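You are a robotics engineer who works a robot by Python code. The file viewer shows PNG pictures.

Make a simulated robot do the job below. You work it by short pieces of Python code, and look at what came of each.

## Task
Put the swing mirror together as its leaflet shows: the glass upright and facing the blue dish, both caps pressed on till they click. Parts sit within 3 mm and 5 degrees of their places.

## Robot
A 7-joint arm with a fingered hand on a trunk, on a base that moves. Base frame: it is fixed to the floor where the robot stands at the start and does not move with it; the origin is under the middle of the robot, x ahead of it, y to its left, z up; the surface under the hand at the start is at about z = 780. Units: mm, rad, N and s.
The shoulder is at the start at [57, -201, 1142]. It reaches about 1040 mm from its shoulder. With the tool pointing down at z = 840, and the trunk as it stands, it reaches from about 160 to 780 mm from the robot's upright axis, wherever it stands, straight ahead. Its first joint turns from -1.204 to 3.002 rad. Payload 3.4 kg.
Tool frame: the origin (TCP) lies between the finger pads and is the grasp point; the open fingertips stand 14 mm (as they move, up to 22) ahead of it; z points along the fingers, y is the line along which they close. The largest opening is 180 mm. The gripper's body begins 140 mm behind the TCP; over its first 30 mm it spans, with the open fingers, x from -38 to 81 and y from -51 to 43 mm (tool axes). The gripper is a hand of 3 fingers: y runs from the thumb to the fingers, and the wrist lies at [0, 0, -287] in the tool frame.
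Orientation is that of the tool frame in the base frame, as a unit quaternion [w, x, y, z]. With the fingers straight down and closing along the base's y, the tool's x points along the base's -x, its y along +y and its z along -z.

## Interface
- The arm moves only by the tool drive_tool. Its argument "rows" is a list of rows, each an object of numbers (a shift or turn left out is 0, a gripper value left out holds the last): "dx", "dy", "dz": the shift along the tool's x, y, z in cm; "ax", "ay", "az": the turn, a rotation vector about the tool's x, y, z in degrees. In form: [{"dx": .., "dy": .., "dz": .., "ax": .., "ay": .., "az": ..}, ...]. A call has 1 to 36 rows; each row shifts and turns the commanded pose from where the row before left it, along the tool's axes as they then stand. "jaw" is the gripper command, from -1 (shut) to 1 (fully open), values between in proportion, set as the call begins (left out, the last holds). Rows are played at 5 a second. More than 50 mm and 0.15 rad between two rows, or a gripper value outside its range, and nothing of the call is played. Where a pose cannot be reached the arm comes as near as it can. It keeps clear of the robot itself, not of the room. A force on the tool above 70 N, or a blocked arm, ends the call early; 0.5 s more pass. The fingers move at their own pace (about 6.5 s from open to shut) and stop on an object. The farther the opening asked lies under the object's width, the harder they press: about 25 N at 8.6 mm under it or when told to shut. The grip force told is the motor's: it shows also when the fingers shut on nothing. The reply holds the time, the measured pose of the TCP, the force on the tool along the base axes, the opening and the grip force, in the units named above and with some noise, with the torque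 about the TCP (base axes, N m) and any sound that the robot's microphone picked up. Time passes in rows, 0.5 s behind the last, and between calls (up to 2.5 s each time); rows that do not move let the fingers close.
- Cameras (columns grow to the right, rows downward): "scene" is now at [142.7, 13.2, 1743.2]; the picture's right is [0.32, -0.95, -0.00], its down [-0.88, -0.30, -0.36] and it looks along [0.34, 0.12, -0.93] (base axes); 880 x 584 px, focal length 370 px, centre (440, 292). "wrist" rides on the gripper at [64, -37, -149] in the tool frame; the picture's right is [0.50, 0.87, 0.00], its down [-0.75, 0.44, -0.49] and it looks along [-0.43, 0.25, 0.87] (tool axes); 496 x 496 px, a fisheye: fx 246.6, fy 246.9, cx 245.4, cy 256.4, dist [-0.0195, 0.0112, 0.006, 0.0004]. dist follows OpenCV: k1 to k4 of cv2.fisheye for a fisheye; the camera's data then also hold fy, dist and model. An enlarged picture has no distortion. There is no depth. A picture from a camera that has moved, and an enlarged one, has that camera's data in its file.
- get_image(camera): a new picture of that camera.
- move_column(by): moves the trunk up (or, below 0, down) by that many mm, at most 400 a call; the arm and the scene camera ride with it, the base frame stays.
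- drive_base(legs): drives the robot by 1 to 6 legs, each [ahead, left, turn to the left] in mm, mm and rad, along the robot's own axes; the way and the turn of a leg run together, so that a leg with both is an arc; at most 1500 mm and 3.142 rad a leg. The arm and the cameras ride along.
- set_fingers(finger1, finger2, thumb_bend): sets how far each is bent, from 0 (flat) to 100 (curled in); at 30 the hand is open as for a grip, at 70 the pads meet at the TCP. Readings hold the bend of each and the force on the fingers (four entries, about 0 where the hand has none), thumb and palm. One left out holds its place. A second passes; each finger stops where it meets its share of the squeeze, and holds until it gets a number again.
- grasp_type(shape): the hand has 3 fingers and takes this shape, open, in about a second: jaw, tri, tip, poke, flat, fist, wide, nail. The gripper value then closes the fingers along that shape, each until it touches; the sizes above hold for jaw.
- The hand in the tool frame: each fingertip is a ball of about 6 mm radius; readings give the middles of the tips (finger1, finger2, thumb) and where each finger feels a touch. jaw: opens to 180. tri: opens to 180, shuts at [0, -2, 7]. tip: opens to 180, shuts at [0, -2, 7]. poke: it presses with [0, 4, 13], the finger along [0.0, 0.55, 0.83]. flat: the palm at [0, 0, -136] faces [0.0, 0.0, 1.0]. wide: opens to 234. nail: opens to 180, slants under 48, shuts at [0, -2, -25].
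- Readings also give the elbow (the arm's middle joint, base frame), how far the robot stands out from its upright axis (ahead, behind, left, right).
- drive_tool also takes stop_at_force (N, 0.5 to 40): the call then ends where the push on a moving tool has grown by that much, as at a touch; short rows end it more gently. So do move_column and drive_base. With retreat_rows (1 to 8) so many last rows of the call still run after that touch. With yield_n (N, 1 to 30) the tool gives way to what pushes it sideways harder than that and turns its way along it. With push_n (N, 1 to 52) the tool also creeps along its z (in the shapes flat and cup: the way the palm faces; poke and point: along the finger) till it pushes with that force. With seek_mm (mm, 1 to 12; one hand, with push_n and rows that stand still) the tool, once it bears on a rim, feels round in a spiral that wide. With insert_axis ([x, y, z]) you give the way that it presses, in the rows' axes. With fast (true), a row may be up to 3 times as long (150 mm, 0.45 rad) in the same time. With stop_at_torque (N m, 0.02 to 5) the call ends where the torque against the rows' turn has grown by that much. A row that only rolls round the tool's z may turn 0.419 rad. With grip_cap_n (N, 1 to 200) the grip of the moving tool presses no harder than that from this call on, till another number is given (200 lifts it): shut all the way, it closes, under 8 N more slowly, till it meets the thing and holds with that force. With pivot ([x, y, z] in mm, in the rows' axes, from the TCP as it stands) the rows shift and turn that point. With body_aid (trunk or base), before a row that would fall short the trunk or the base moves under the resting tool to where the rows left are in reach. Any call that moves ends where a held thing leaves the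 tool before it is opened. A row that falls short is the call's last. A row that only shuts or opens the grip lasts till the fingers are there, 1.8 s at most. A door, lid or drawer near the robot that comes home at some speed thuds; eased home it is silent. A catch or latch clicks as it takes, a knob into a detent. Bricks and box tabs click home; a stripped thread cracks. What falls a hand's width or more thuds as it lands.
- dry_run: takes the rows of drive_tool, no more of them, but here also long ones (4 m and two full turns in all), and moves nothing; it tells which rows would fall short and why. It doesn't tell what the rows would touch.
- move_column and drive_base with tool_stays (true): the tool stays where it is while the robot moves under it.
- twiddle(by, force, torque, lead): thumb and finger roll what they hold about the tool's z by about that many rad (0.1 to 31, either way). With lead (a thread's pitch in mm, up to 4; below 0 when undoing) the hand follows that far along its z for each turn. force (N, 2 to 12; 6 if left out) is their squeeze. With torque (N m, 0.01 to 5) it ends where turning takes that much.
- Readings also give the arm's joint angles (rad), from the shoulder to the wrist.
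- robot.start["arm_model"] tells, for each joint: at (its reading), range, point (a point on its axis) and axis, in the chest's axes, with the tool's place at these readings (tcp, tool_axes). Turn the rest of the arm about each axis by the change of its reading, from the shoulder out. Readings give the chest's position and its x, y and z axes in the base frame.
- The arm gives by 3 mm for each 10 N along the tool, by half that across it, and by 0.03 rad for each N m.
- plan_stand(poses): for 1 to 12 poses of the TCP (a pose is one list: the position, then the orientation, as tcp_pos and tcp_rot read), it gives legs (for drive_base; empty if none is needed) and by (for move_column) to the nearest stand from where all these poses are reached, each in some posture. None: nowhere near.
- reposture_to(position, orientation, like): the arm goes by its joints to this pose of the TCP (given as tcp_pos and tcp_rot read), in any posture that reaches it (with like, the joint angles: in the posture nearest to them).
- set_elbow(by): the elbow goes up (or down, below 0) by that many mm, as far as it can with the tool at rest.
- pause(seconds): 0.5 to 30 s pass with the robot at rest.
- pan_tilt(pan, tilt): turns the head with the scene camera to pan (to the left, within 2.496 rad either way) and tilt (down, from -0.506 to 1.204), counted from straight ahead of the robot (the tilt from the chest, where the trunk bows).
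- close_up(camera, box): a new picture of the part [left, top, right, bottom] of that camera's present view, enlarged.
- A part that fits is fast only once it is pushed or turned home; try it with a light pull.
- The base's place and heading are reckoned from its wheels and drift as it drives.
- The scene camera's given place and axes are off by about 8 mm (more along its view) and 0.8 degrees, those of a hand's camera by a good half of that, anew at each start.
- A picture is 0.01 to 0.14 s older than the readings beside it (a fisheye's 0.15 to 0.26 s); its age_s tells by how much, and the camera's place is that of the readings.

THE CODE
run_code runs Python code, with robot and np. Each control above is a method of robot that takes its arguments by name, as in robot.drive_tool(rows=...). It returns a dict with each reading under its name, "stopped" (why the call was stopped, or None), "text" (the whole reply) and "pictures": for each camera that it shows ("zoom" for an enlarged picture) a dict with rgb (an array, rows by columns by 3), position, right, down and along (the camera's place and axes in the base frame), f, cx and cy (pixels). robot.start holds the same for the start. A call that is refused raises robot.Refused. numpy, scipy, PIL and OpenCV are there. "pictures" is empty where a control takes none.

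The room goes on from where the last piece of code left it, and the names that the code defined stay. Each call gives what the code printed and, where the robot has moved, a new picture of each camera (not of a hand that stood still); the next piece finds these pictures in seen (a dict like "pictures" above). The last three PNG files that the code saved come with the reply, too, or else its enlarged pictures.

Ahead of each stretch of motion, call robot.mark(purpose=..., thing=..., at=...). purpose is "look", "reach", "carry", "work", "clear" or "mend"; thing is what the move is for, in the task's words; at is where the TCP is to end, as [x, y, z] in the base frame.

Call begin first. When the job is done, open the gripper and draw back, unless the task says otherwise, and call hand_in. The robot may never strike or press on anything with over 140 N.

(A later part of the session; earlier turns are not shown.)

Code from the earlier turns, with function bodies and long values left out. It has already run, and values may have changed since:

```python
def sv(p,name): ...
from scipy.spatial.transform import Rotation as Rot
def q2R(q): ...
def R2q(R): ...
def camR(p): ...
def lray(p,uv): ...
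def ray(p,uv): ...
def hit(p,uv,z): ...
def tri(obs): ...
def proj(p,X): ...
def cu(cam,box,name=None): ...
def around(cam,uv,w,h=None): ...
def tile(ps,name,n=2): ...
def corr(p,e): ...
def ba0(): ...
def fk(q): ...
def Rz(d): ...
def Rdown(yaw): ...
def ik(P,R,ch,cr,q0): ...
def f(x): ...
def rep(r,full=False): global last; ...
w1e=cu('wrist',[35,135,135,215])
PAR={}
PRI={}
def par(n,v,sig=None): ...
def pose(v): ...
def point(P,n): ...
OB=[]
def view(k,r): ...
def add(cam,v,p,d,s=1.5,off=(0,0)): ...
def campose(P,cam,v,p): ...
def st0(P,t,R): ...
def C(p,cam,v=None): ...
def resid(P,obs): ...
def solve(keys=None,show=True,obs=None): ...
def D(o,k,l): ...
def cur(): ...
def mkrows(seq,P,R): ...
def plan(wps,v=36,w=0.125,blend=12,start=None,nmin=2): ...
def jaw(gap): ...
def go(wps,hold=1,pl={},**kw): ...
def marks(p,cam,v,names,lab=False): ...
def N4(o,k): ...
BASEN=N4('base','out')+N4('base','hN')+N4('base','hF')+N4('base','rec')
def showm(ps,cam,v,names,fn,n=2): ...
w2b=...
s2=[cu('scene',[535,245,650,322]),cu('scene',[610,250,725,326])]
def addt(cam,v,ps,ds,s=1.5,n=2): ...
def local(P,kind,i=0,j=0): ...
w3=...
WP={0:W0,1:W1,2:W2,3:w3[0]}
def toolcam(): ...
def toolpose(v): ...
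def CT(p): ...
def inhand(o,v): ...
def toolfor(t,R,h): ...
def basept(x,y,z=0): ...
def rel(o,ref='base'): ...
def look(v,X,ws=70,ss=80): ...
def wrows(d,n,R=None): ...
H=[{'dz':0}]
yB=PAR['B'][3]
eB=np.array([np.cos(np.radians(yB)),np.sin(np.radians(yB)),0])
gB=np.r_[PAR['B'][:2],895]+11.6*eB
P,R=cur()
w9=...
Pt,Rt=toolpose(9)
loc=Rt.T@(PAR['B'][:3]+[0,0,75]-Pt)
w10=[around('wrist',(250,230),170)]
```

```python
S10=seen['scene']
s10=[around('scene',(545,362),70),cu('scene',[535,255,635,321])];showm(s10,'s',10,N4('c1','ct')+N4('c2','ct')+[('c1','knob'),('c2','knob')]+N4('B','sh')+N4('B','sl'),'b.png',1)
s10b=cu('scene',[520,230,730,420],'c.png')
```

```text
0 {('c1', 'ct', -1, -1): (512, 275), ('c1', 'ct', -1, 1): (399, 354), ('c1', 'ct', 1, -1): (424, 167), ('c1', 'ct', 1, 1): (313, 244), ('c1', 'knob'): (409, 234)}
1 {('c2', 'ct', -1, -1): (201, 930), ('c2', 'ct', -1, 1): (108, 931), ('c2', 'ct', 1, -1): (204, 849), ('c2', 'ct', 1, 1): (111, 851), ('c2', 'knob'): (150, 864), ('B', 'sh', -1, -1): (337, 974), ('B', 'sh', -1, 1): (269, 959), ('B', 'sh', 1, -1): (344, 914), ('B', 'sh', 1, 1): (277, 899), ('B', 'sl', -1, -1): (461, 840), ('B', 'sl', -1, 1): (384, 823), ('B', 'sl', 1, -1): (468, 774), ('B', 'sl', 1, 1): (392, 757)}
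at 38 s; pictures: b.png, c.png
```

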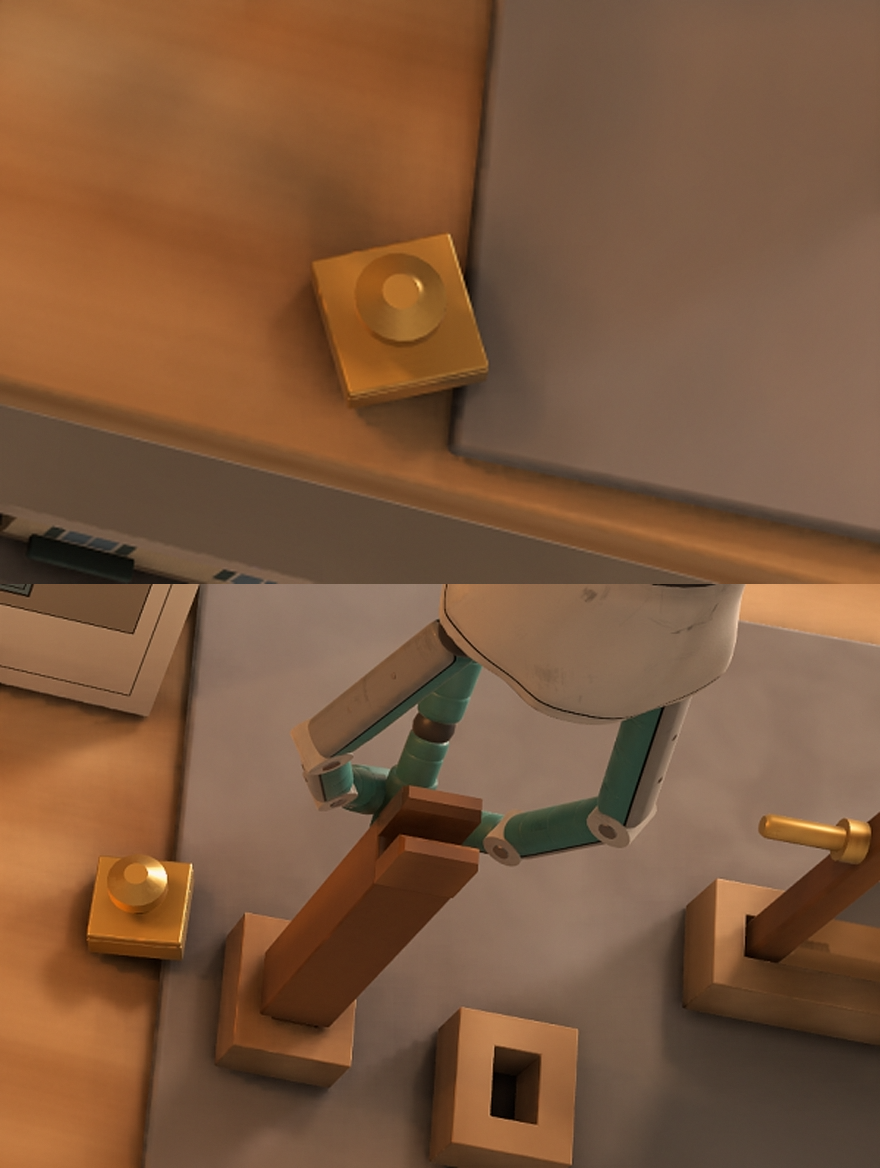

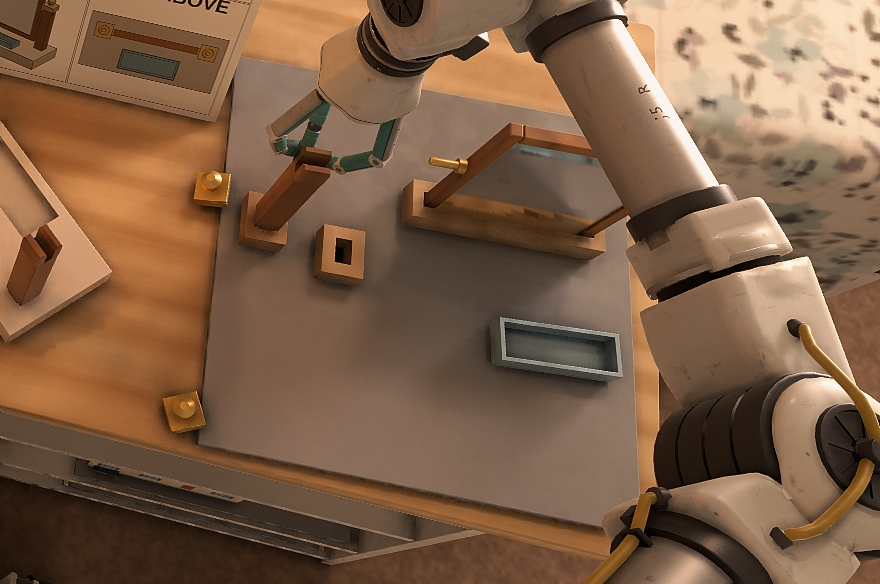

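```python
robot.mark(purpose='mend',thing='second post',at=[583,116,895])
rep(robot.drive_tool(rows=H*8,jaw=jaw(60)))
view(11,last);w11=[around('wrist',(275,250),180),around('wrist',(380,110),150)];WP[11]=w11[0]
par('B2',PAR['B']+[-17,0,0,0,0,0],[99,99,99,99,3,3])
showm(w11,'w',11,N4('B2','sh')+N4('B2','sl'),'a.png')
s11=cu('scene',[535,255,635,321]);showm([s11],'s',11,N4('B2','sh')+N4('B2','sl'),'b.png',1)
```

```text
t 40.1 stop None P [605.2, 117.0, 894.7] ypr [95.27  0.    0.  ] F [-0.2, 0.5, 0.2] T [0.0, 0.01, -0.01] gap 60.1 gf 0.0
   q [1.346, 0.731, -1.363, 1.339, -1.765, 1.566, 0.496] chest [10.6, 324.8, 1262.5] tips [[31.2, 18.5, 6.7], [-32.4, 17.4, 7.2], [-0.3, -35.7, 6.9]] ff [0.0, 0.0, 0.0, 0.0, 0.0, 0.0] bend [57.0, 57.0, 57.0]
   > mean force: [-0.07, 0.05, -0.15]
   > joints allow a turn about the tool's z of: [2.443, -3.491]
0 {('B2', 'sh', -1, -1): (263, 176), ('B2', 'sh', -1, 1): (232, 221), ('B2', 'sh', 1, -1): (216, 150), ('B2', 'sh', 1, 1): (186, 196), ('B2', 'sl', -1, -1): (335, 345), ('B2', 'sl', -1, 1): (279, 409), ('B2', 'sl', 1, -1): (256, 305), ('B2', 'sl', 1, 1): (203, 374)}
1 {}
0 {('B2', 'sh', -1, -1): (327, 433), ('B2', 'sh', -1, 1): (259, 418), ('B2', 'sh', 1, -1): (334, 373), ('B2', 'sh', 1, 1): (266, 358), ('B2', 'sl', -1, -1): (450, 304), ('B2', 'sl', -1, 1): (373, 287), ('B2', 'sl', 1, -1): (457, 237), ('B2', 'sl', 1, 1): (381, 220)}
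at 40 s; pictures: scene, wrist, a.png, b.png
```

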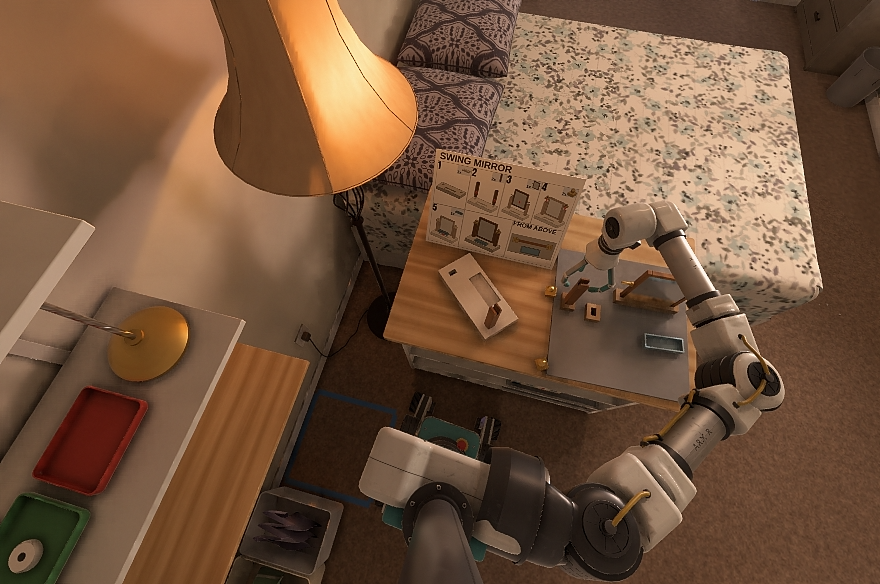

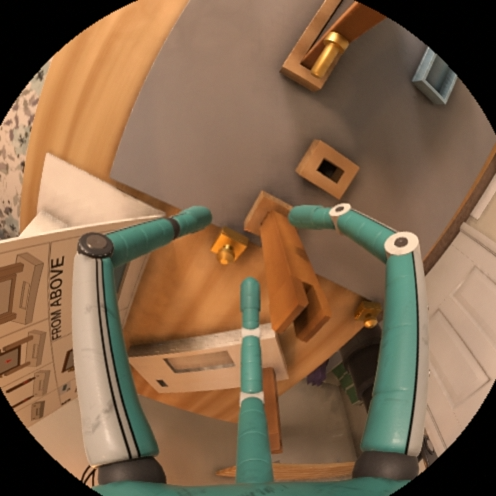

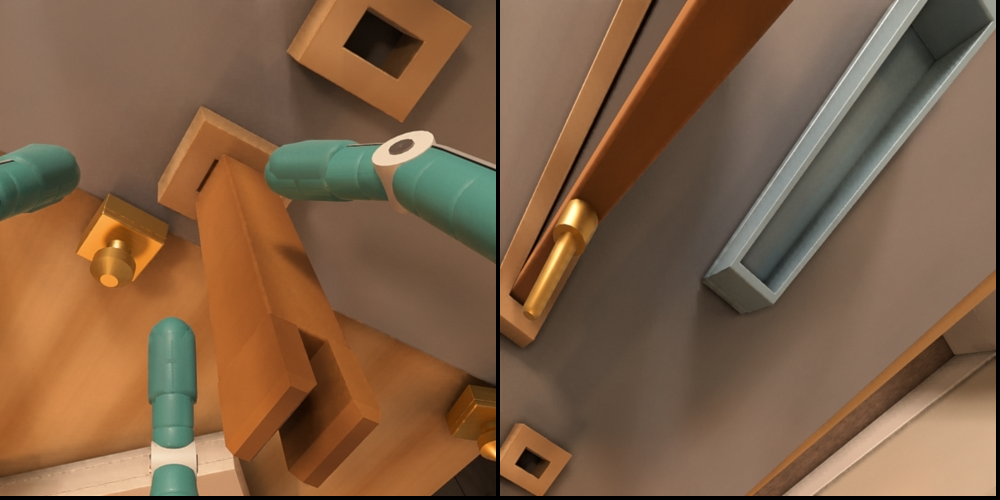

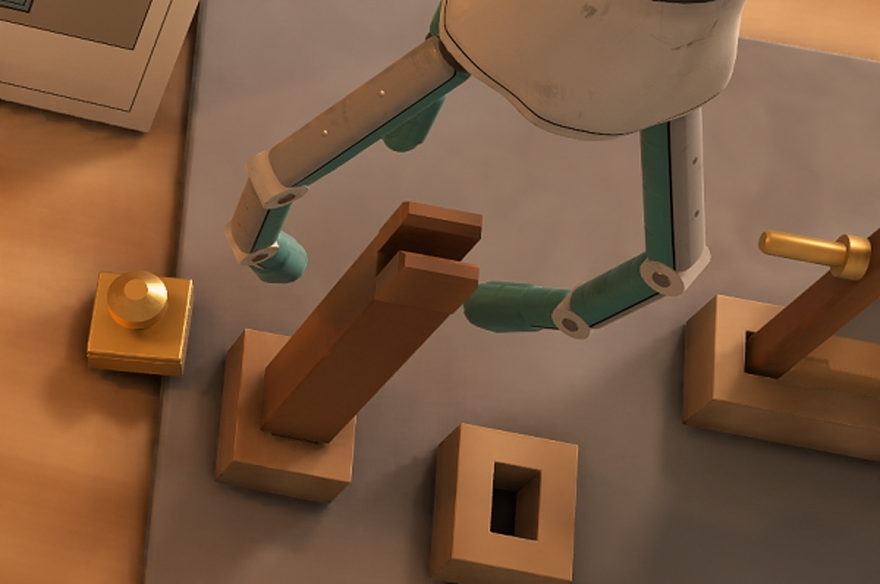

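```python
add('w',11,w11[0],{**D('B2','sh',{(1,-1):(224,154),(1,1):(194,198)}),**D('B2','sl',{(1,-1):(270,312),(-1,-1):(348,355)})})
add('s',11,s11,{**D('B2','sh',{(-1,-1):(328,444),(-1,1):(261,428),(1,1):(266,370)}),**D('B2','sl',{(-1,-1):(451,315),(-1,1):(373,297)})},2)
par('c2b',PAR['c2']+[-7,4,0,0,0,0],[99,99,99,99,20,20])
add('w',11,w11[0],{('c2b','knob'):(109,281),**D('c2b','ct',{(1,1):(77,252),(-1,1):(135,280),(1,-1):(105,210),(-1,-1):(164,241)})},1.5)
add('s',11,s11,{('c2b','knob'):(134,289),**D('c2b','ct',{(1,1):(98,272),(-1,1):(87,352),(1,-1):(191,280),(-1,-1):(180,361)})},2)
solve(['B2','w11','s11','c2b'],obs=[o for o in OB if o[1]==11])
print(inhand('B2',11))
```

```text
cost 7.1 n 38 bad []
B2 [571.27 115.39 812.34   5.03   0.07  -0.24] +- [0.6  0.58 0.92 0.84 0.24 0.21]
c2b [592.38 171.79 798.94   5.13  -1.42 -18.65] +- [0.53 0.62 1.18 0.79 1.19 1.2 ]
(array([-0.77, 33.86, 82.94]), array([[ 0.  , -1.  , -0.01],
       [-1.  , -0.  , -0.  ],
       [ 0.  ,  0.01, -1.  ]]))
at 40 s; pictures: none, as the robot has not moved
```

```python
Pt,Rt=toolpose(11);loc=Rt.T@(PAR['B2'][:3]+[0,0.2,75]-Pt);print(loc)
robot.mark(purpose='mend',thing='second post',at=[577.5,116,895])
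fr=np.array([1,2,2,1])/6
rep(robot.drive_tool(rows=[{'dx':float(loc[0]*f)/10,'dy':float((loc[1]-6.0)*f)/10} for f in fr],jaw=jaw(46)))
rep(robot.set_fingers(finger1=71,finger2=71,thumb_bend=67))
view(12,last);w12=[around('wrist',(250,230),170)];WP[12]=w12[0]
showm(w12,'w',12,N4('B2','sh')+N4('B2','sl'),'a.png',1)
```

```text
[-1.12 33.89  7.94]
t 41.5 stop None P [577.3, 115.8, 894.0] ypr [95.27  0.08 -0.08] F [0.1, 0.2, 0.2] T [0.01, -0.01, 0.0] gap 46.4 gf 0.1
   q [1.33, 0.789, -1.361, 1.454, -1.763, 1.567, 0.553] chest [10.4, 324.7, 1262.5] tips [[25.2, 15.2, 7.4], [-25.4, 15.2, 7.4], [-0.2, -28.5, 7.4]] ff [0.1, 0.0, 0.0, 0.0, 0.0, 0.1] bend [60.0, 60.0, 60.0]
   > joints allow a turn about the tool's z of: [2.443, -3.491]
t 42.7 stop None P [577.1, 115.5, 894.2] ypr [95.27  0.08  0.08] F [-1.1, -0.4, 0.4] T [-0.03, 0.04, 0.05] gap 11.6 gf 8.3
   q [1.332, 0.789, -1.361, 1.452, -1.763, 1.567, 0.552] chest [10.1, 324.8, 1262.5] tips [[16.3, 8.2, 9.0], [-16.3, 7.5, 9.3], [0.4, -12.9, 6.7]] ff [6.5, 6.5, 0.1, 0.1, 4.1, 0.0] bend [64.0, 65.0, 67.0]
   > mean force: [-0.39, 0.24, 0.64]
   > touch: [[12.2, 7.7, 9.2], [-12.3, 7.9, 9.7], [-0.3, -9.1, 6.9]]
0 {('B2', 'sh', -1, -1): (292, 202), ('B2', 'sh', -1, 1): (260, 252), ('B2', 'sh', 1, -1): (239, 172), ('B2', 'sh', 1, 1): (208, 224), ('B2', 'sl', -1, -1): (336, 373), ('B2', 'sl', -1, 1): (277, 447), ('B2', 'sl', 1, -1): (242, 325), ('B2', 'sl', 1, 1): (188, 406)}
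at 43 s; pictures: scene, wrist, a.png
```

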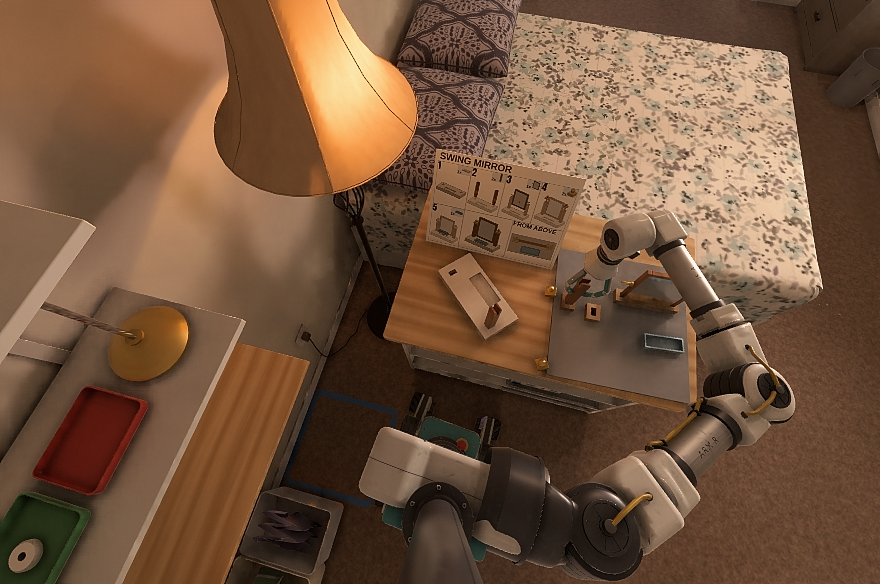

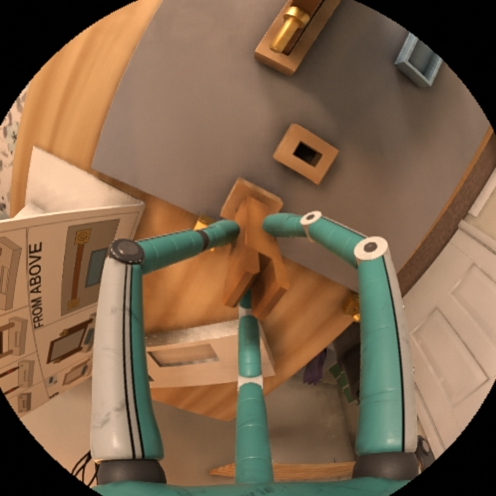

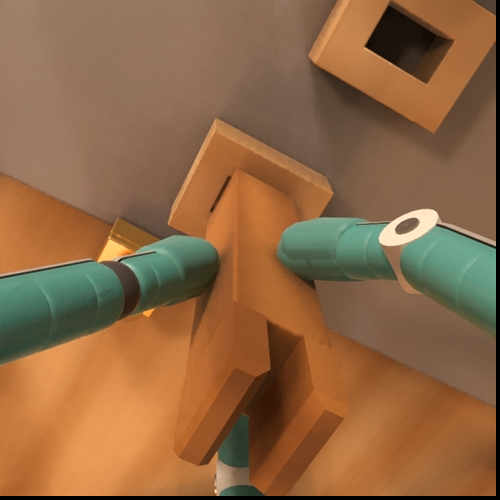

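```python
par('B12',PAR['B2'].copy(),[.7,.7,.7,1,3,3])
add('w',12,w12[0],{**D('B12','sh',{(1,-1):(238,169),(-1,-1):(292,199)}),**D('B12','sl',{(1,-1):(233,303),(-1,-1):(329,346)})},3)
PAR['B12'][4]=1.4
h=inhand('B12',12);OB[:]=[o for o in OB if o[1]!=12];del PAR['B12'],PRI['B12']
Rb=Rz(PAR['base'][3]);Pg,Rg=toolfor(basept(0,100,33),Rb,h);P,R=cur()
robot.mark(purpose='carry',thing='second post',at=(Pg-[0,0,33]).tolist())
go([(P+[0,0,72],R),(np.r_[Pg[:2]+[0,-25],962],Rg),(Pg,Rg)],hold=2,pl=dict(blend=13))
view(13,last);w13=[around('wrist',(250,230),170),around('wrist',(245,200),70)];WP[13]=w13[0]
def held(n,v,h):
    Pt,Rt=toolpose(v);par(n,np.r_[Pt+Rt@h[0],Rot.from_matrix(Rt@h[1]).as_euler('zyx',degrees=True)])
held('B13',13,h);nm=N4('B13','sh')+N4('B13','sl')+N4('B13','tn')+BASEN
showm(w13,'w',13,nm,'a.png')
def sc(): return robot.get_image(camera='scene')['pictures']['scene']
s13=around('scene',proj(C(sc(),'s'),basept(0,100,50)),100);showm([s13],'s',13,nm,'b.png',1)
```

```text
17 rows
t 46.2 stop None P [550.1, 472.3, 928.5] ypr [51.44 -0.28 -1.28] F [0.3, -0.2, -0.8] T [0.01, 0.02, 0.01] gap 10.5 gf 8.3
   q [1.401, 0.037, -1.372, 1.154, -1.855, 1.663, 1.754] chest [10.3, 328.7, 1263.9] tips [[16.3, 8.2, 9.0], [-15.7, 9.3, 10.8], [0.5, -11.8, 6.9]] ff [6.2, 6.1, 0.1, 0.0, 4.1, 0.1] bend [64.0, 64.0, 67.0]
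   > mean force: [-0.07, 0.27, -1.16]
   > touch: [[12.1, 7.6, 9.6], [-12.3, 9.2, 10.2], [0.6, -7.4, 7.0]]
   > joints allow a turn about the tool's z of: [1.222, -4.712]
0 {('B13', 'sh', -1, -1): (293, 202), ('B13', 'sh', -1, 1): (260, 253), ('B13', 'sh', 1, -1): (239, 171), ('B13', 'sh', 1, 1): (209, 224), ('B13', 'sl', -1, -1): (327, 367), ('B13', 'sl', -1, 1): (269, 443), ('B13', 'sl', 1, -1): (232, 318), ('B13', 'sl', 1, 1): (178, 400), ('B13', 'tn', -1, -1): (284, 198), ('B13', 'tn', -1, 1): (266, 227), ('B13', 'tn', 1, -1): (233, 169), ('B13', 'tn', 1, 1): (216, 198), ('base', 'out', -1, 1): (290, 281), ('base', 'out', 1, 1): (45, 147), ('base', 'hF', -1, -1): (291, 186), ('base', 'hF', -1, 1): (272, 216), ('base', 'hF', 1, -1): (239, 156), ('base', 'hF', 1, 1): (222, 187), ('base', 'rec', -1, 1): (248, 49)}
1 {('B13', 'sh', -1, -1): (902, 310), ('B13', 'sh', -1, 1): (820, 439), ('B13', 'sh', 1, -1): (767, 232), ('B13', 'sh', 1, 1): (688, 366), ('B13', 'tn', -1, -1): (881, 300), ('B13', 'tn', -1, 1): (835, 372), ('B13', 'tn', 1, -1): (751, 225), ('B13', 'tn', 1, 1): (707, 300), ('base', 'hF', -1, -1): (898, 270), ('base', 'hF', -1, 1): (850, 344), ('base', 'hF', 1, -1): (767, 193), ('base', 'hF', 1, 1): (721, 271)}
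0 {('B13', 'sh', -1, -1): (430, 349), ('B13', 'sh', -1, 1): (394, 297), ('B13', 'sh', 1, -1): (486, 317), ('B13', 'sh', 1, 1): (450, 265), ('B13', 'sl', -1, -1): (443, 191), ('B13', 'sl', -1, 1): (401, 134), ('B13', 'sl', 1, -1): (505, 156), ('B13', 'sl', 1, 1): (464, 99), ('B13', 'tn', -1, -1): (421, 362), ('B13', 'tn', -1, 1): (399, 331), ('B13', 'tn', 1, -1): (477, 329), ('B13', 'tn', 1, 1): (456, 299), ('base', 'out', -1, 1): (305, 338), ('base', 'out', 1, 1): (585, 181), ('base', 'hF', -1, -1): (417, 388), ('base', 'hF', -1, 1): (394, 355), ('base', 'hF', 1, -1): (476, 354), ('base', 'hF', 1, 1): (453, 322), ('base', 'rec', -1, 1): (575, 410), ('base', 'rec', 1, 1): (678, 350)}
at 46 s; pictures: scene, wrist, a.png, b.png
```

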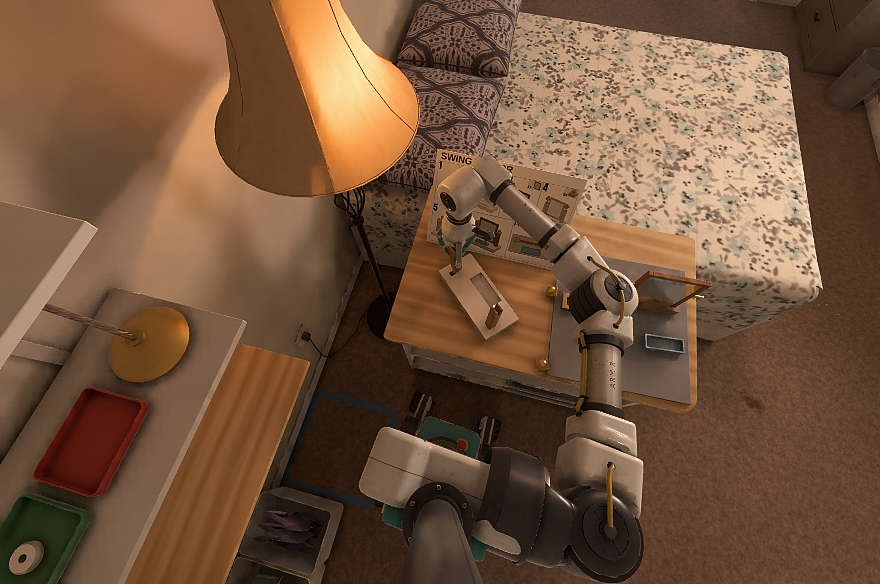

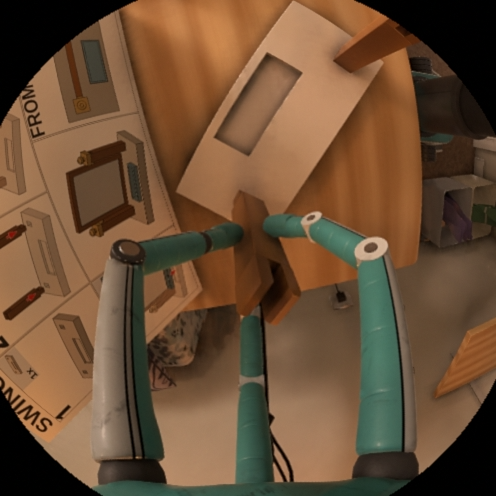

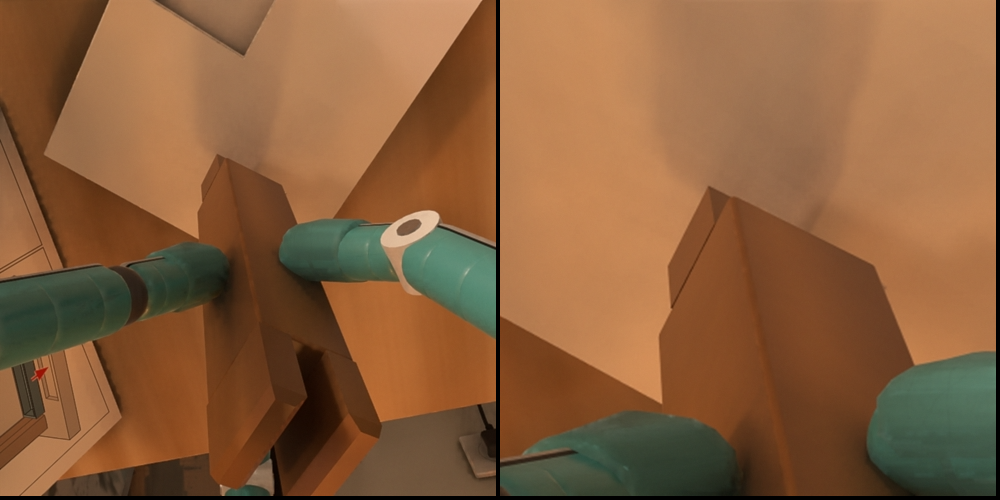

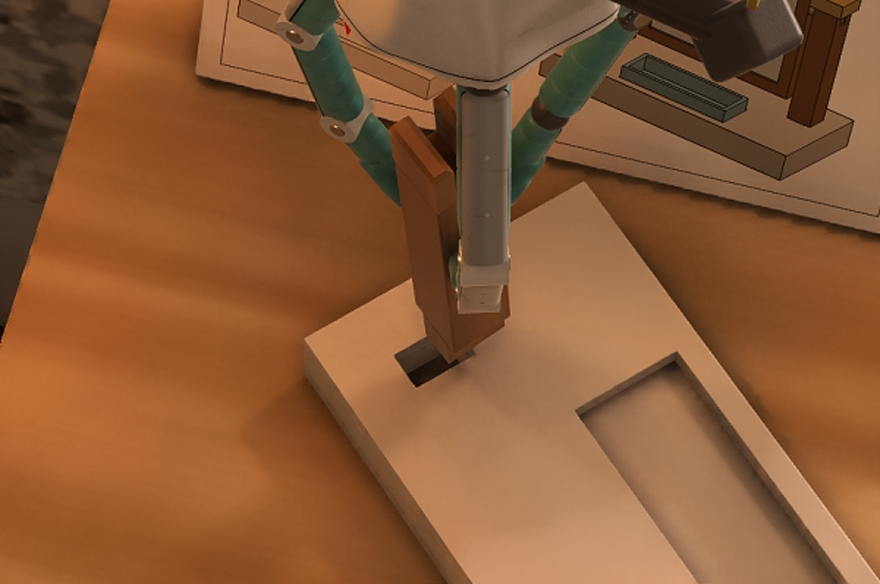

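```python
w13b=[around('wrist',(250,230),170),around('wrist',(245,200),70),cu('wrist',[165,20,345,200])]
showm(w13b,'w',13,BASEN,'a.png')
s13b=around('scene',proj(C(sc(),'s'),basept(0,100,50)),100);showm([s13b],'s',13,BASEN,'b.png',1)
```

```text
0 {('base', 'out', -1, 1): (290, 281), ('base', 'out', 1, 1): (45, 147), ('base', 'hF', -1, -1): (291, 186), ('base', 'hF', -1, 1): (272, 216), ('base', 'hF', 1, -1): (239, 156), ('base', 'hF', 1, 1): (222, 187), ('base', 'rec', -1, 1): (248, 49)}
1 {('base', 'hF', -1, -1): (898, 270), ('base', 'hF', -1, 1): (850, 344), ('base', 'hF', 1, -1): (767, 193), ('base', 'hF', 1, 1): (721, 271)}
2 {('base', 'out', 1, 1): (111, 975), ('base', 'hN', -1, -1): (474, 652), ('base', 'hN', -1, 1): (451, 689), ('base', 'hN', 1, -1): (436, 615), ('base', 'hN', 1, 1): (414, 654), ('base', 'hF', 1, -1): (225, 981), ('base', 'rec', -1, -1): (338, 718), ('base', 'rec', -1, 1): (230, 918), ('base', 'rec', 1, -1): (268, 659), ('base', 'rec', 1, 1): (170, 880)}
0 {('base', 'out', -1, 1): (305, 338), ('base', 'out', 1, 1): (585, 181), ('base', 'hF', -1, -1): (417, 388), ('base', 'hF', -1, 1): (394, 355), ('base', 'hF', 1, -1): (476, 354), ('base', 'hF', 1, 1): (453, 322), ('base', 'rec', -1, 1): (575, 410), ('base', 'rec', 1, 1): (678, 350)}
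at 46 s; pictures: a.png, b.png
```

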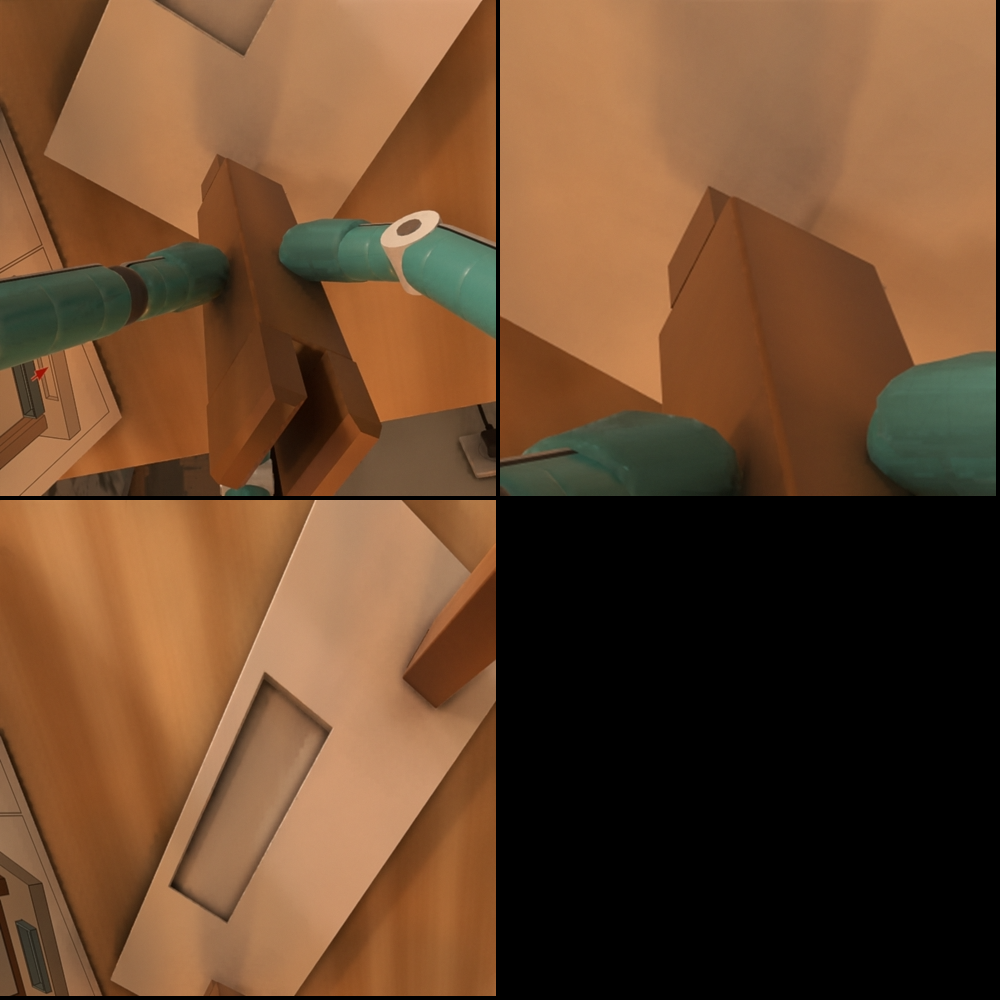

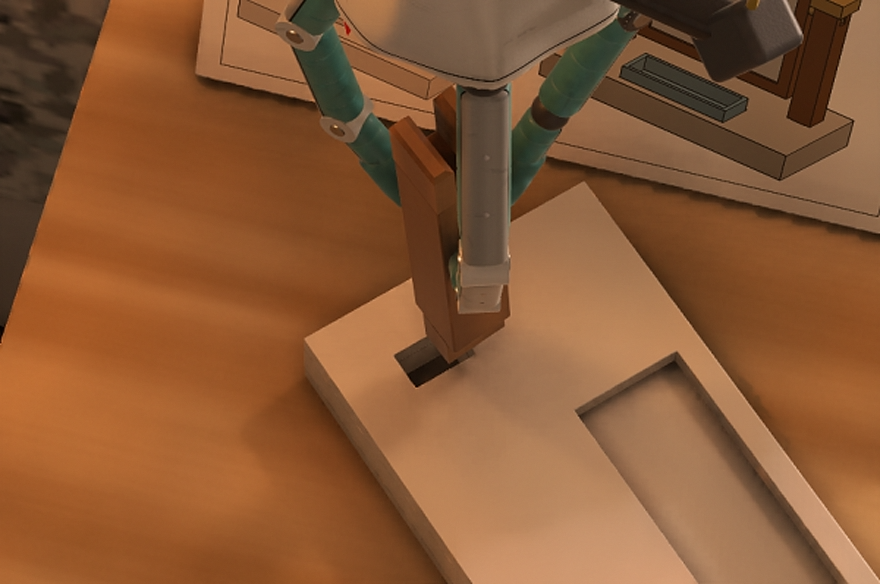

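```python
addt('w',13,w13b,[{**D('B13','sl',{(1,-1):(259,320),(-1,-1):(356,361),(1,1):(206,405)}),**D('base','out',{(1,1):(44,154)}),**D('base','rec',{(-1,1):(245,56)})},
 {**D('B13','sh',{(1,-1):(735,195),(-1,-1):(875,265),(1,1):(659,335)}),**D('B13','tn',{(1,-1):(708,185),(1,1):(667,266)})},
 D('base','rec',{(-1,-1):(333,728),(-1,1):(228,922),(1,-1):(264,672),(1,1):(169,886)})])
add('s',13,s13b,{**D('B13','sh',{(-1,-1):(453,353),(-1,1):(416,303),(1,-1):(510,317)}),**D('B13','tn',{(-1,-1):(450,364),(-1,1):(427,335)}),**D('B13','sl',{(-1,-1):(438,210),(-1,1):(393,155)}),**D('base','out',{(-1,1):(304,338),(1,1):(585,181)}),**D('base','hF',{(-1,-1):(416,388),(-1,1):(393,355)}),**D('base','rec',{(-1,1):(574,410),(1,1):(677,350)})})
for k in list(PRI):
    if k[0]=='w' and k[1:].isdigit() and k!='w0': PRI[k]=(np.zeros(6),np.array([.7,.7,.7,.0015,.0015,.0015]))
solve(show=['w','s','base','B13','bsh','psh','w13']);print(rel('B13'),inhand('B13',13))
```

```text
cost 127.4 n 664 bad [('w', 0, ('A', 'sh', -1, 1), [4.5, 1.5]), ('w', 1, ('B', 'sl', 1, 1), [-2.2, 5.5]), ('w', 3, ('base', 'rec', -1, -1), [0.8, 3.6])]
s [ -2.26 -13.28  12.72   1.11   0.01  -0.16] +- [1.72 1.92 1.87 0.1  0.08 0.12]
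w [-1.49 -0.52  0.04  0.21 -0.28  0.41] +- [0.52 0.55 0.84 0.08 0.09 0.11]
base [484.9  399.62 811.22 -38.99] +- [0.67 0.69 1.02 0.12]
bsh [129.83 -35.78  83.7  100.05  12.52   7.47  30.29  73.97  55.77] +- [0.3  0.21 0.27 0.23 0.09 0.09 0.21 0.25 0.17]
psh [ 11.51  11.68 116.09 148.     0.23] +- [ 0.07  0.07  0.39 30.    0.07]
B13 [551.84 468.99 845.79 -37.07  -4.51  -3.73] +- [0.73 0.77 1.31 0.4  0.14 0.17]
w13 [ 0.51 -0.31 -1.21  0.    0.    0.  ] +- [0.62 0.58 0.79 0.   0.   0.  ]
(array([ 8.39, 96.03, 34.57]), array([ 2.06, -5.85, -0.06])) (array([ 1.17, -0.69, 82.89]), array([[-0.03, -1.  , -0.  ],
       [-1.  ,  0.03,  0.08],
       [-0.08,  0.  , -1.  ]]))
at 46 s; pictures: none, as the robot has not moved
```

```python
h=inhand('B13',13);Rb=Rz(PAR['base'][3])
rows=plan([toolfor(basept(0,100.05,24),Rb,h)],start=toolpose(13),v=10,w=.05,nmin=3)+H
rep(robot.drive_tool(rows=rows))
view(14,last);w14=[around('wrist',(250,230),170),around('wrist',(245,200),70)];WP[14]=w14[0]
held('B14',14,h);nm=N4('B14','sh')+N4('B14','sl')+N4('B14','tn')+BASEN
showm(w14,'w',14,nm,'a.png')
s14=around('scene',proj(C(sc(),'s'),basept(0,100,50)),100);showm([s14],'s',14,nm,'b.png',1);print(rel('B14'))
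```

```text
t 47.7 stop None P [552.6, 476.1, 918.6] ypr [49.57 -0.52  4.68] F [0.5, -0.5, 0.2] T [-0.03, 0.04, 0.03] gap 10.5 gf 8.5
   q [1.363, 0.047, -1.335, 1.091, -1.806, 1.635, 1.716] chest [10.4, 328.5, 1263.9] tips [[16.3, 8.2, 9.0], [-15.7, 9.3, 10.8], [0.5, -11.8, 6.9]] ff [6.3, 6.2, 0.0, 0.1, 4.0, 0.1] bend [64.0, 64.0, 67.0]
   > touch: [[12.3, 8.1, 8.5], [-12.5, 8.5, 9.6], [0.2, -6.9, 6.9]]
   > joints allow a turn about the tool's z of: [1.222, -4.712]
0 {('B14', 'sh', -1, -1): (282, 185), ('B14', 'sh', -1, 1): (251, 237), ('B14', 'sh', 1, -1): (227, 157), ('B14', 'sh', 1, 1): (198, 212), ('B14', 'sl', -1, -1): (354, 361), ('B14', 'sl', -1, 1): (297, 438), ('B14', 'sl', 1, -1): (259, 321), ('B14', 'sl', 1, 1): (207, 404), ('B14', 'tn', -1, -1): (271, 180), ('B14', 'tn', -1, 1): (254, 210), ('B14', 'tn', 1, -1): (217, 153), ('B14', 'tn', 1, 1): (201, 184), ('base', 'out', -1, 1): (274, 264), ('base', 'out', 1, 1): (9, 142), ('base', 'hF', -1, -1): (271, 168), ('base', 'hF', -1, 1): (253, 199), ('base', 'hF', 1, -1): (216, 140), ('base', 'hF', 1, 1): (199, 173), ('base', 'rec', -1, 1): (219, 26)}
1 {('B14', 'sh', -1, -1): (874, 266), ('B14', 'sh', -1, 1): (797, 399), ('B14', 'sh', 1, -1): (734, 195), ('B14', 'sh', 1, 1): (661, 335), ('B14', 'tn', -1, -1): (847, 254), ('B14', 'tn', -1, 1): (804, 330), ('B14', 'tn', 1, -1): (710, 185), ('B14', 'tn', 1, 1): (669, 264), ('base', 'out', -1, 1): (855, 469), ('base', 'hF', -1, -1): (846, 222), ('base', 'hF', -1, 1): (801, 302), ('base', 'hF', 1, -1): (707, 151), ('base', 'hF', 1, 1): (664, 235)}
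0 {('B14', 'sh', -1, -1): (423, 361), ('B14', 'sh', -1, 1): (386, 309), ('B14', 'sh', 1, -1): (478, 329), ('B14', 'sh', 1, 1): (442, 278), ('B14', 'sl', -1, -1): (435, 206), ('B14', 'sl', -1, 1): (394, 149), ('B14', 'sl', 1, -1): (498, 171), ('B14', 'sl', 1, 1): (457, 114), ('B14', 'tn', -1, -1): (412, 374), ('B14', 'tn', -1, 1): (391, 343), ('B14', 'tn', 1, -1): (470, 341), ('B14', 'tn', 1, 1): (448, 310), ('base', 'out', -1, 1): (305, 338), ('base', 'out', 1, 1): (585, 181), ('base', 'hF', -1, -1): (417, 388), ('base', 'hF', -1, 1): (394, 355), ('base', 'hF', 1, -1): (476, 354), ('base', 'hF', 1, 1): (453, 322), ('base', 'rec', -1, 1): (575, 410), ('base', 'rec', 1, 1): (678, 351)}
(array([ -0.96, 101.98,  26.49]), array([0.04, 0.16, 0.45]))
at 48 s; pictures: scene, wrist, a.png, b.png
```

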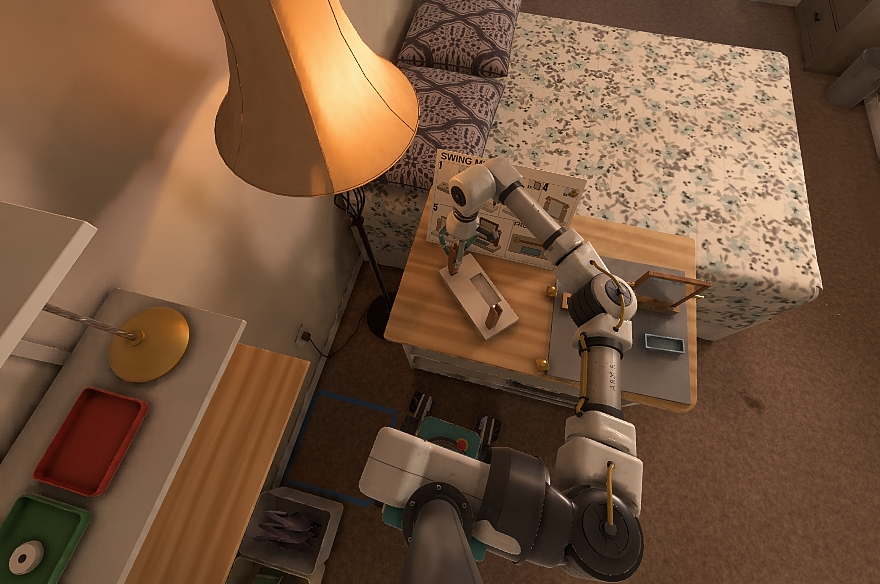

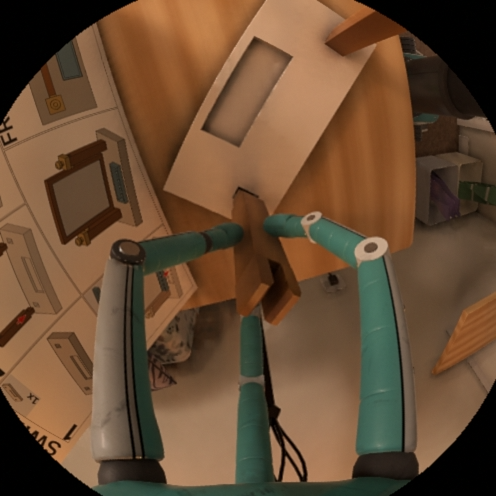

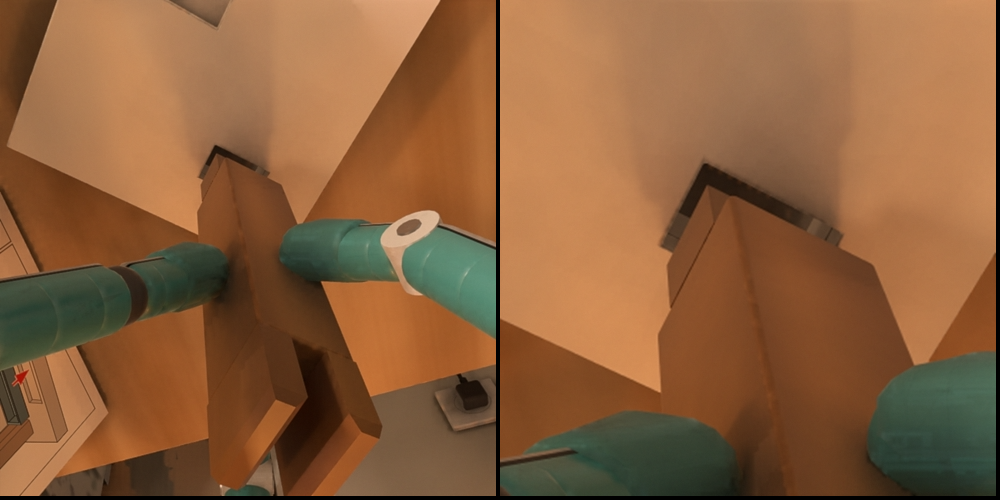

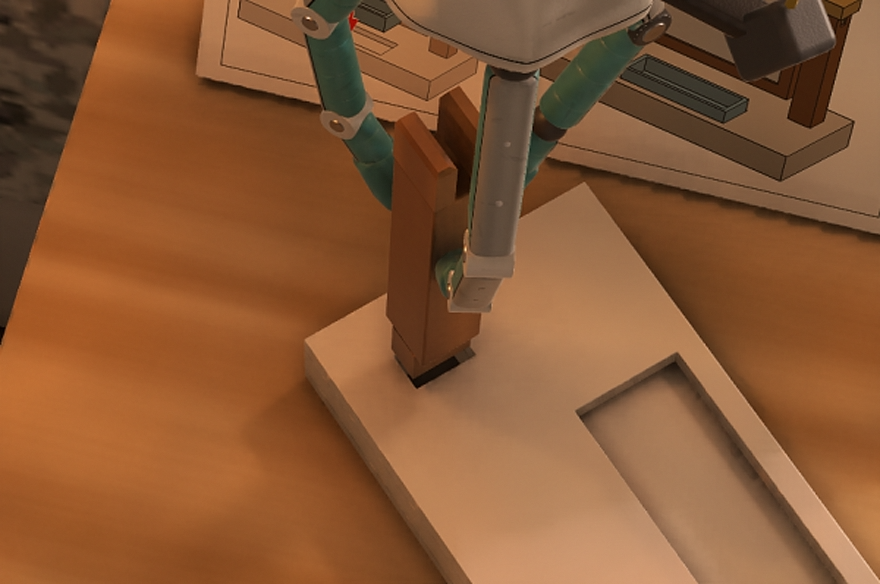

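```python
addt('w',14,w14,[{**D('B14','sl',{(1,-1):(259,320),(-1,-1):(356,361),(1,1):(206,405)}),**D('base','out',{(1,1):(7,146)}),**D('base','rec',{(-1,1):(218,29)})},
 {**D('B14','sh',{(1,-1):(735,195),(-1,-1):(874,264),(1,1):(658,335)}),**D('B14','tn',{(1,-1):(707,185),(1,1):(666,266)}),**D('base','hF',{(1,-1):(704,159),(-1,-1):(844,233),(1,1):(659,245)})}])
add('s',14,s14,{**D('B14','sh',{(-1,-1):(423,367),(-1,1):(386,316),(1,-1):(479,334)}),**D('B14','tn',{(-1,-1):(412,379),(-1,1):(391,349)}),**D('B14','sl',{(-1,-1):(435,211),(-1,1):(393,155)}),**D('base','out',{(-1,1):(304,338),(1,1):(585,181)}),**D('base','hF',{(-1,-1):(417,388),(1,-1):(477,354)}),**D('base','rec',{(-1,1):(575,410),(1,1):(678,350)})})
def solv(v,objs): solve(objs+[k for k in('w%d'%v,'s%d'%v) if k in PAR],obs=[o for o in OB if o[1]==v])
solv(14,['B14']);print(rel('B14'))
h=inhand('B14',14)
a=toolfor(basept(0,100.05,21.5),Rb,h)
rows=plan([a],start=toolpose(14),v=8,nmin=2)+plan([toolfor(basept(0,100.05,-2.5),Rb,h)],start=a,v=4.5)
rep(robot.drive_tool(rows=rows,stop_at_force=4));print(toolfor(basept(0,100,0),Rb,h)[0])
w15,s15=look(15,basept(0,100,10))
```

```text
cost 19.0 n 52 bad []
B14 [547.67 478.83 835.86 -38.59  -0.22   0.19] +- [0.17 0.22 0.56 0.38 0.11 0.13]
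(array([ -1.05, 101.06,  24.63]), array([ 0.39, -0.05,  0.29]))
t 50.5 stop stopped in row 10: the force on the tool changed by as much as was asked; the commanded pose now lies on the row's line, as far along as the tool got P [552.6, 474.9, 895.2] ypr [48.92 -0.25  4.42] F [-0.2, 0.5, 1.3] T [0.01, 0.0, -0.01] gap 10.3 gf 8.3
   q [1.335, 0.045, -1.354, 1.075, -1.827, 1.604, 1.714] chest [10.0, 328.4, 1263.9] tips [[16.3, 8.2, 9.0], [-15.7, 9.3, 10.8], [-0.1, -10.1, 5.6]] ff [6.3, 6.5, 0.0, 0.0, 3.9, 0.0] bend [64.0, 64.0, 67.0]
   > touch: [[11.3, 8.2, 9.1], [-12.0, 8.9, 9.5], [-0.4, -6.9, 6.8]]
   > joints allow a turn about the tool's z of: [1.571, -4.712]
   > stopped in row 10: the force on the tool changed by as much as was asked; the commanded pose now lies on the row's line, as far along as the tool got
[552.94 473.69 894.95]
at 50 s; pictures: scene, wrist, a.png, b.png
```

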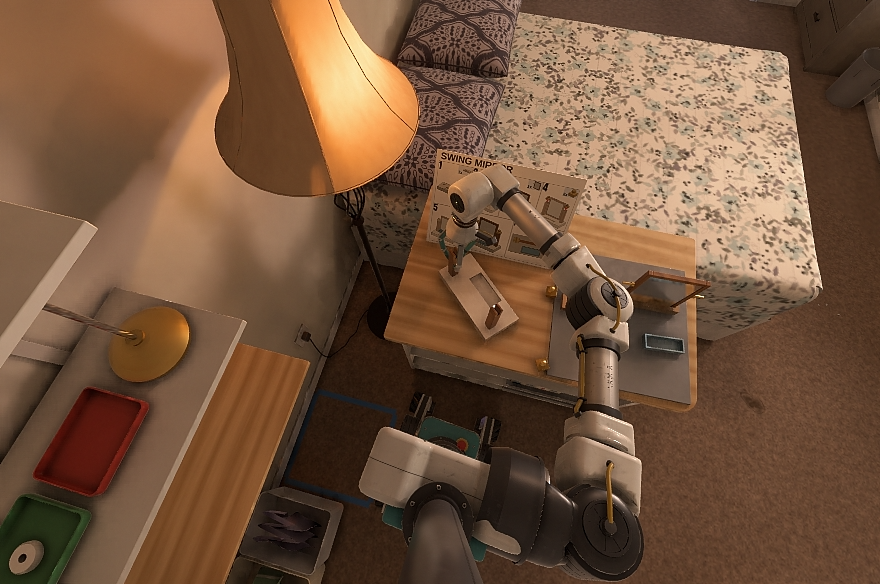

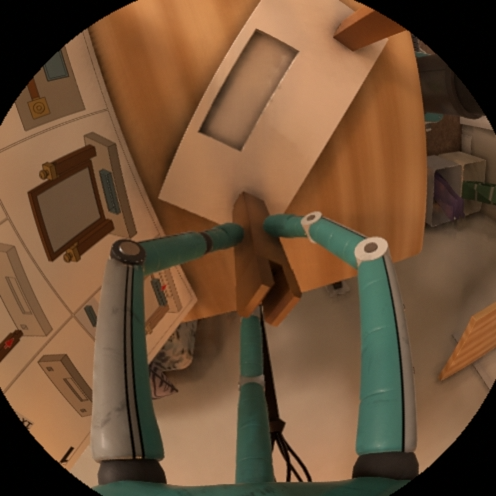

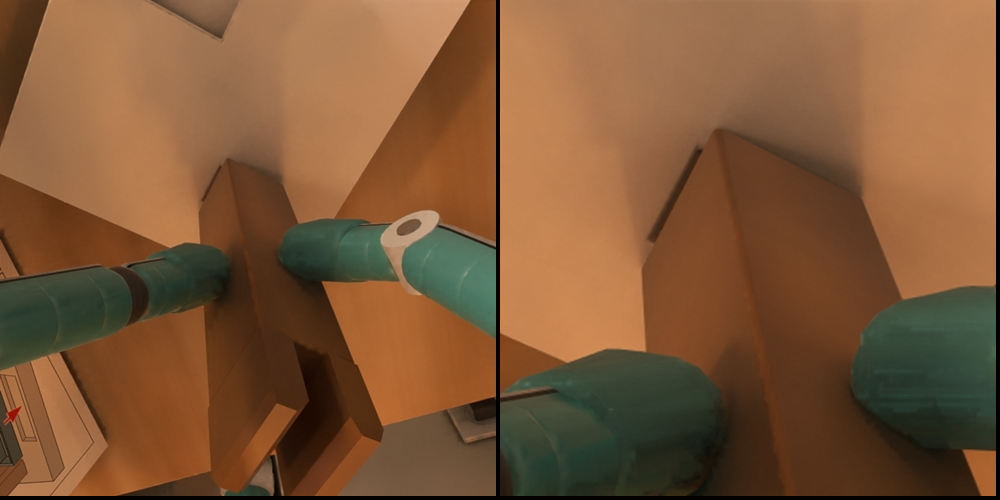

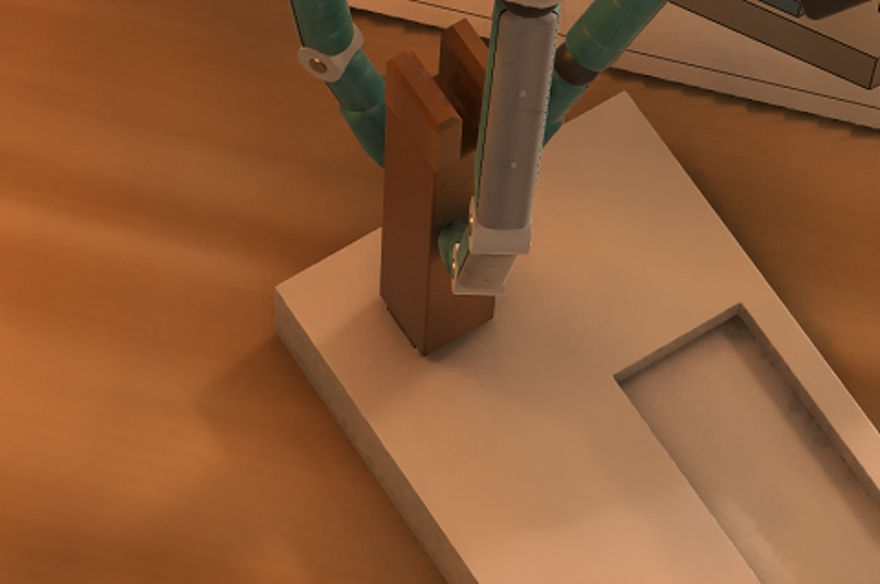

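```python
s15m=cu('scene',[615,255,720,325]);sv(s15m,'b.png')
s15d=cu('scene',[625,318,705,371]);sv(s15d,'c.png')
print('pinL now',tri([(C(w11[1],'w',11),(31,312)),(C(s11,'s',11),(763,241))]))
# frame corner from the earlier close views
print('top front outer',tri([(C(w3[2],'w',3),(273,258)),(C(w2b[1],'w',2),(323,150))]))
print('top back outer',tri([(C(w3[2],'w',3),(170,176)),(C(w2b[1],'w',2),(270,97))]))
print('top front inner',tri([(C(w3[2],'w',3),(316,135)),(C(w2b[1],'w',2),(365,68))]))
print('top back inner',tri([(C(w3[2],'w',3),(202,46)),(C(w2b[1],'w',2),(310,14))]))
print('collar',tri([(C(w3[2],'w',3),(298,388)),(C(w1e,'w',1),(101,368))]),PAR['pinL'],PAR['pinR'])
print('bottom front',tri([(C(w3[2],'w',3),(343,410)),(C(s2[0],'s',2),(662,364))]))
```

```text
pinL now (array([637.35,   3.25, 894.09]), [1.0227240604616017, 1.0227240604618284])
top front outer (array([649.91, -29.81, 974.3 ]), [0.09651727730153062, 0.09651727730176482])
top back outer (array([662.15, -28.96, 974.37]), [0.0912051164088033, 0.09120511640899186])
top front inner (array([650.63, -40.79, 974.09]), [0.03830405420713776, 0.038304054207059145])
top back inner (array([662.49, -38.9 , 975.15]), [0.09247168033549848, 0.09247168033562884])
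collar (array([655.63, -22.65, 893.82]), [0.1612324962004019, 0.16123249620049132]) [652.85   2.02 892.87] [ 672.93 -219.28  892.92]
bottom front (array([649.37, -29.73, 812.88]), [0.8313690467191555, 0.8313690467189996])
at 50 s; pictures: b.png, c.png
```

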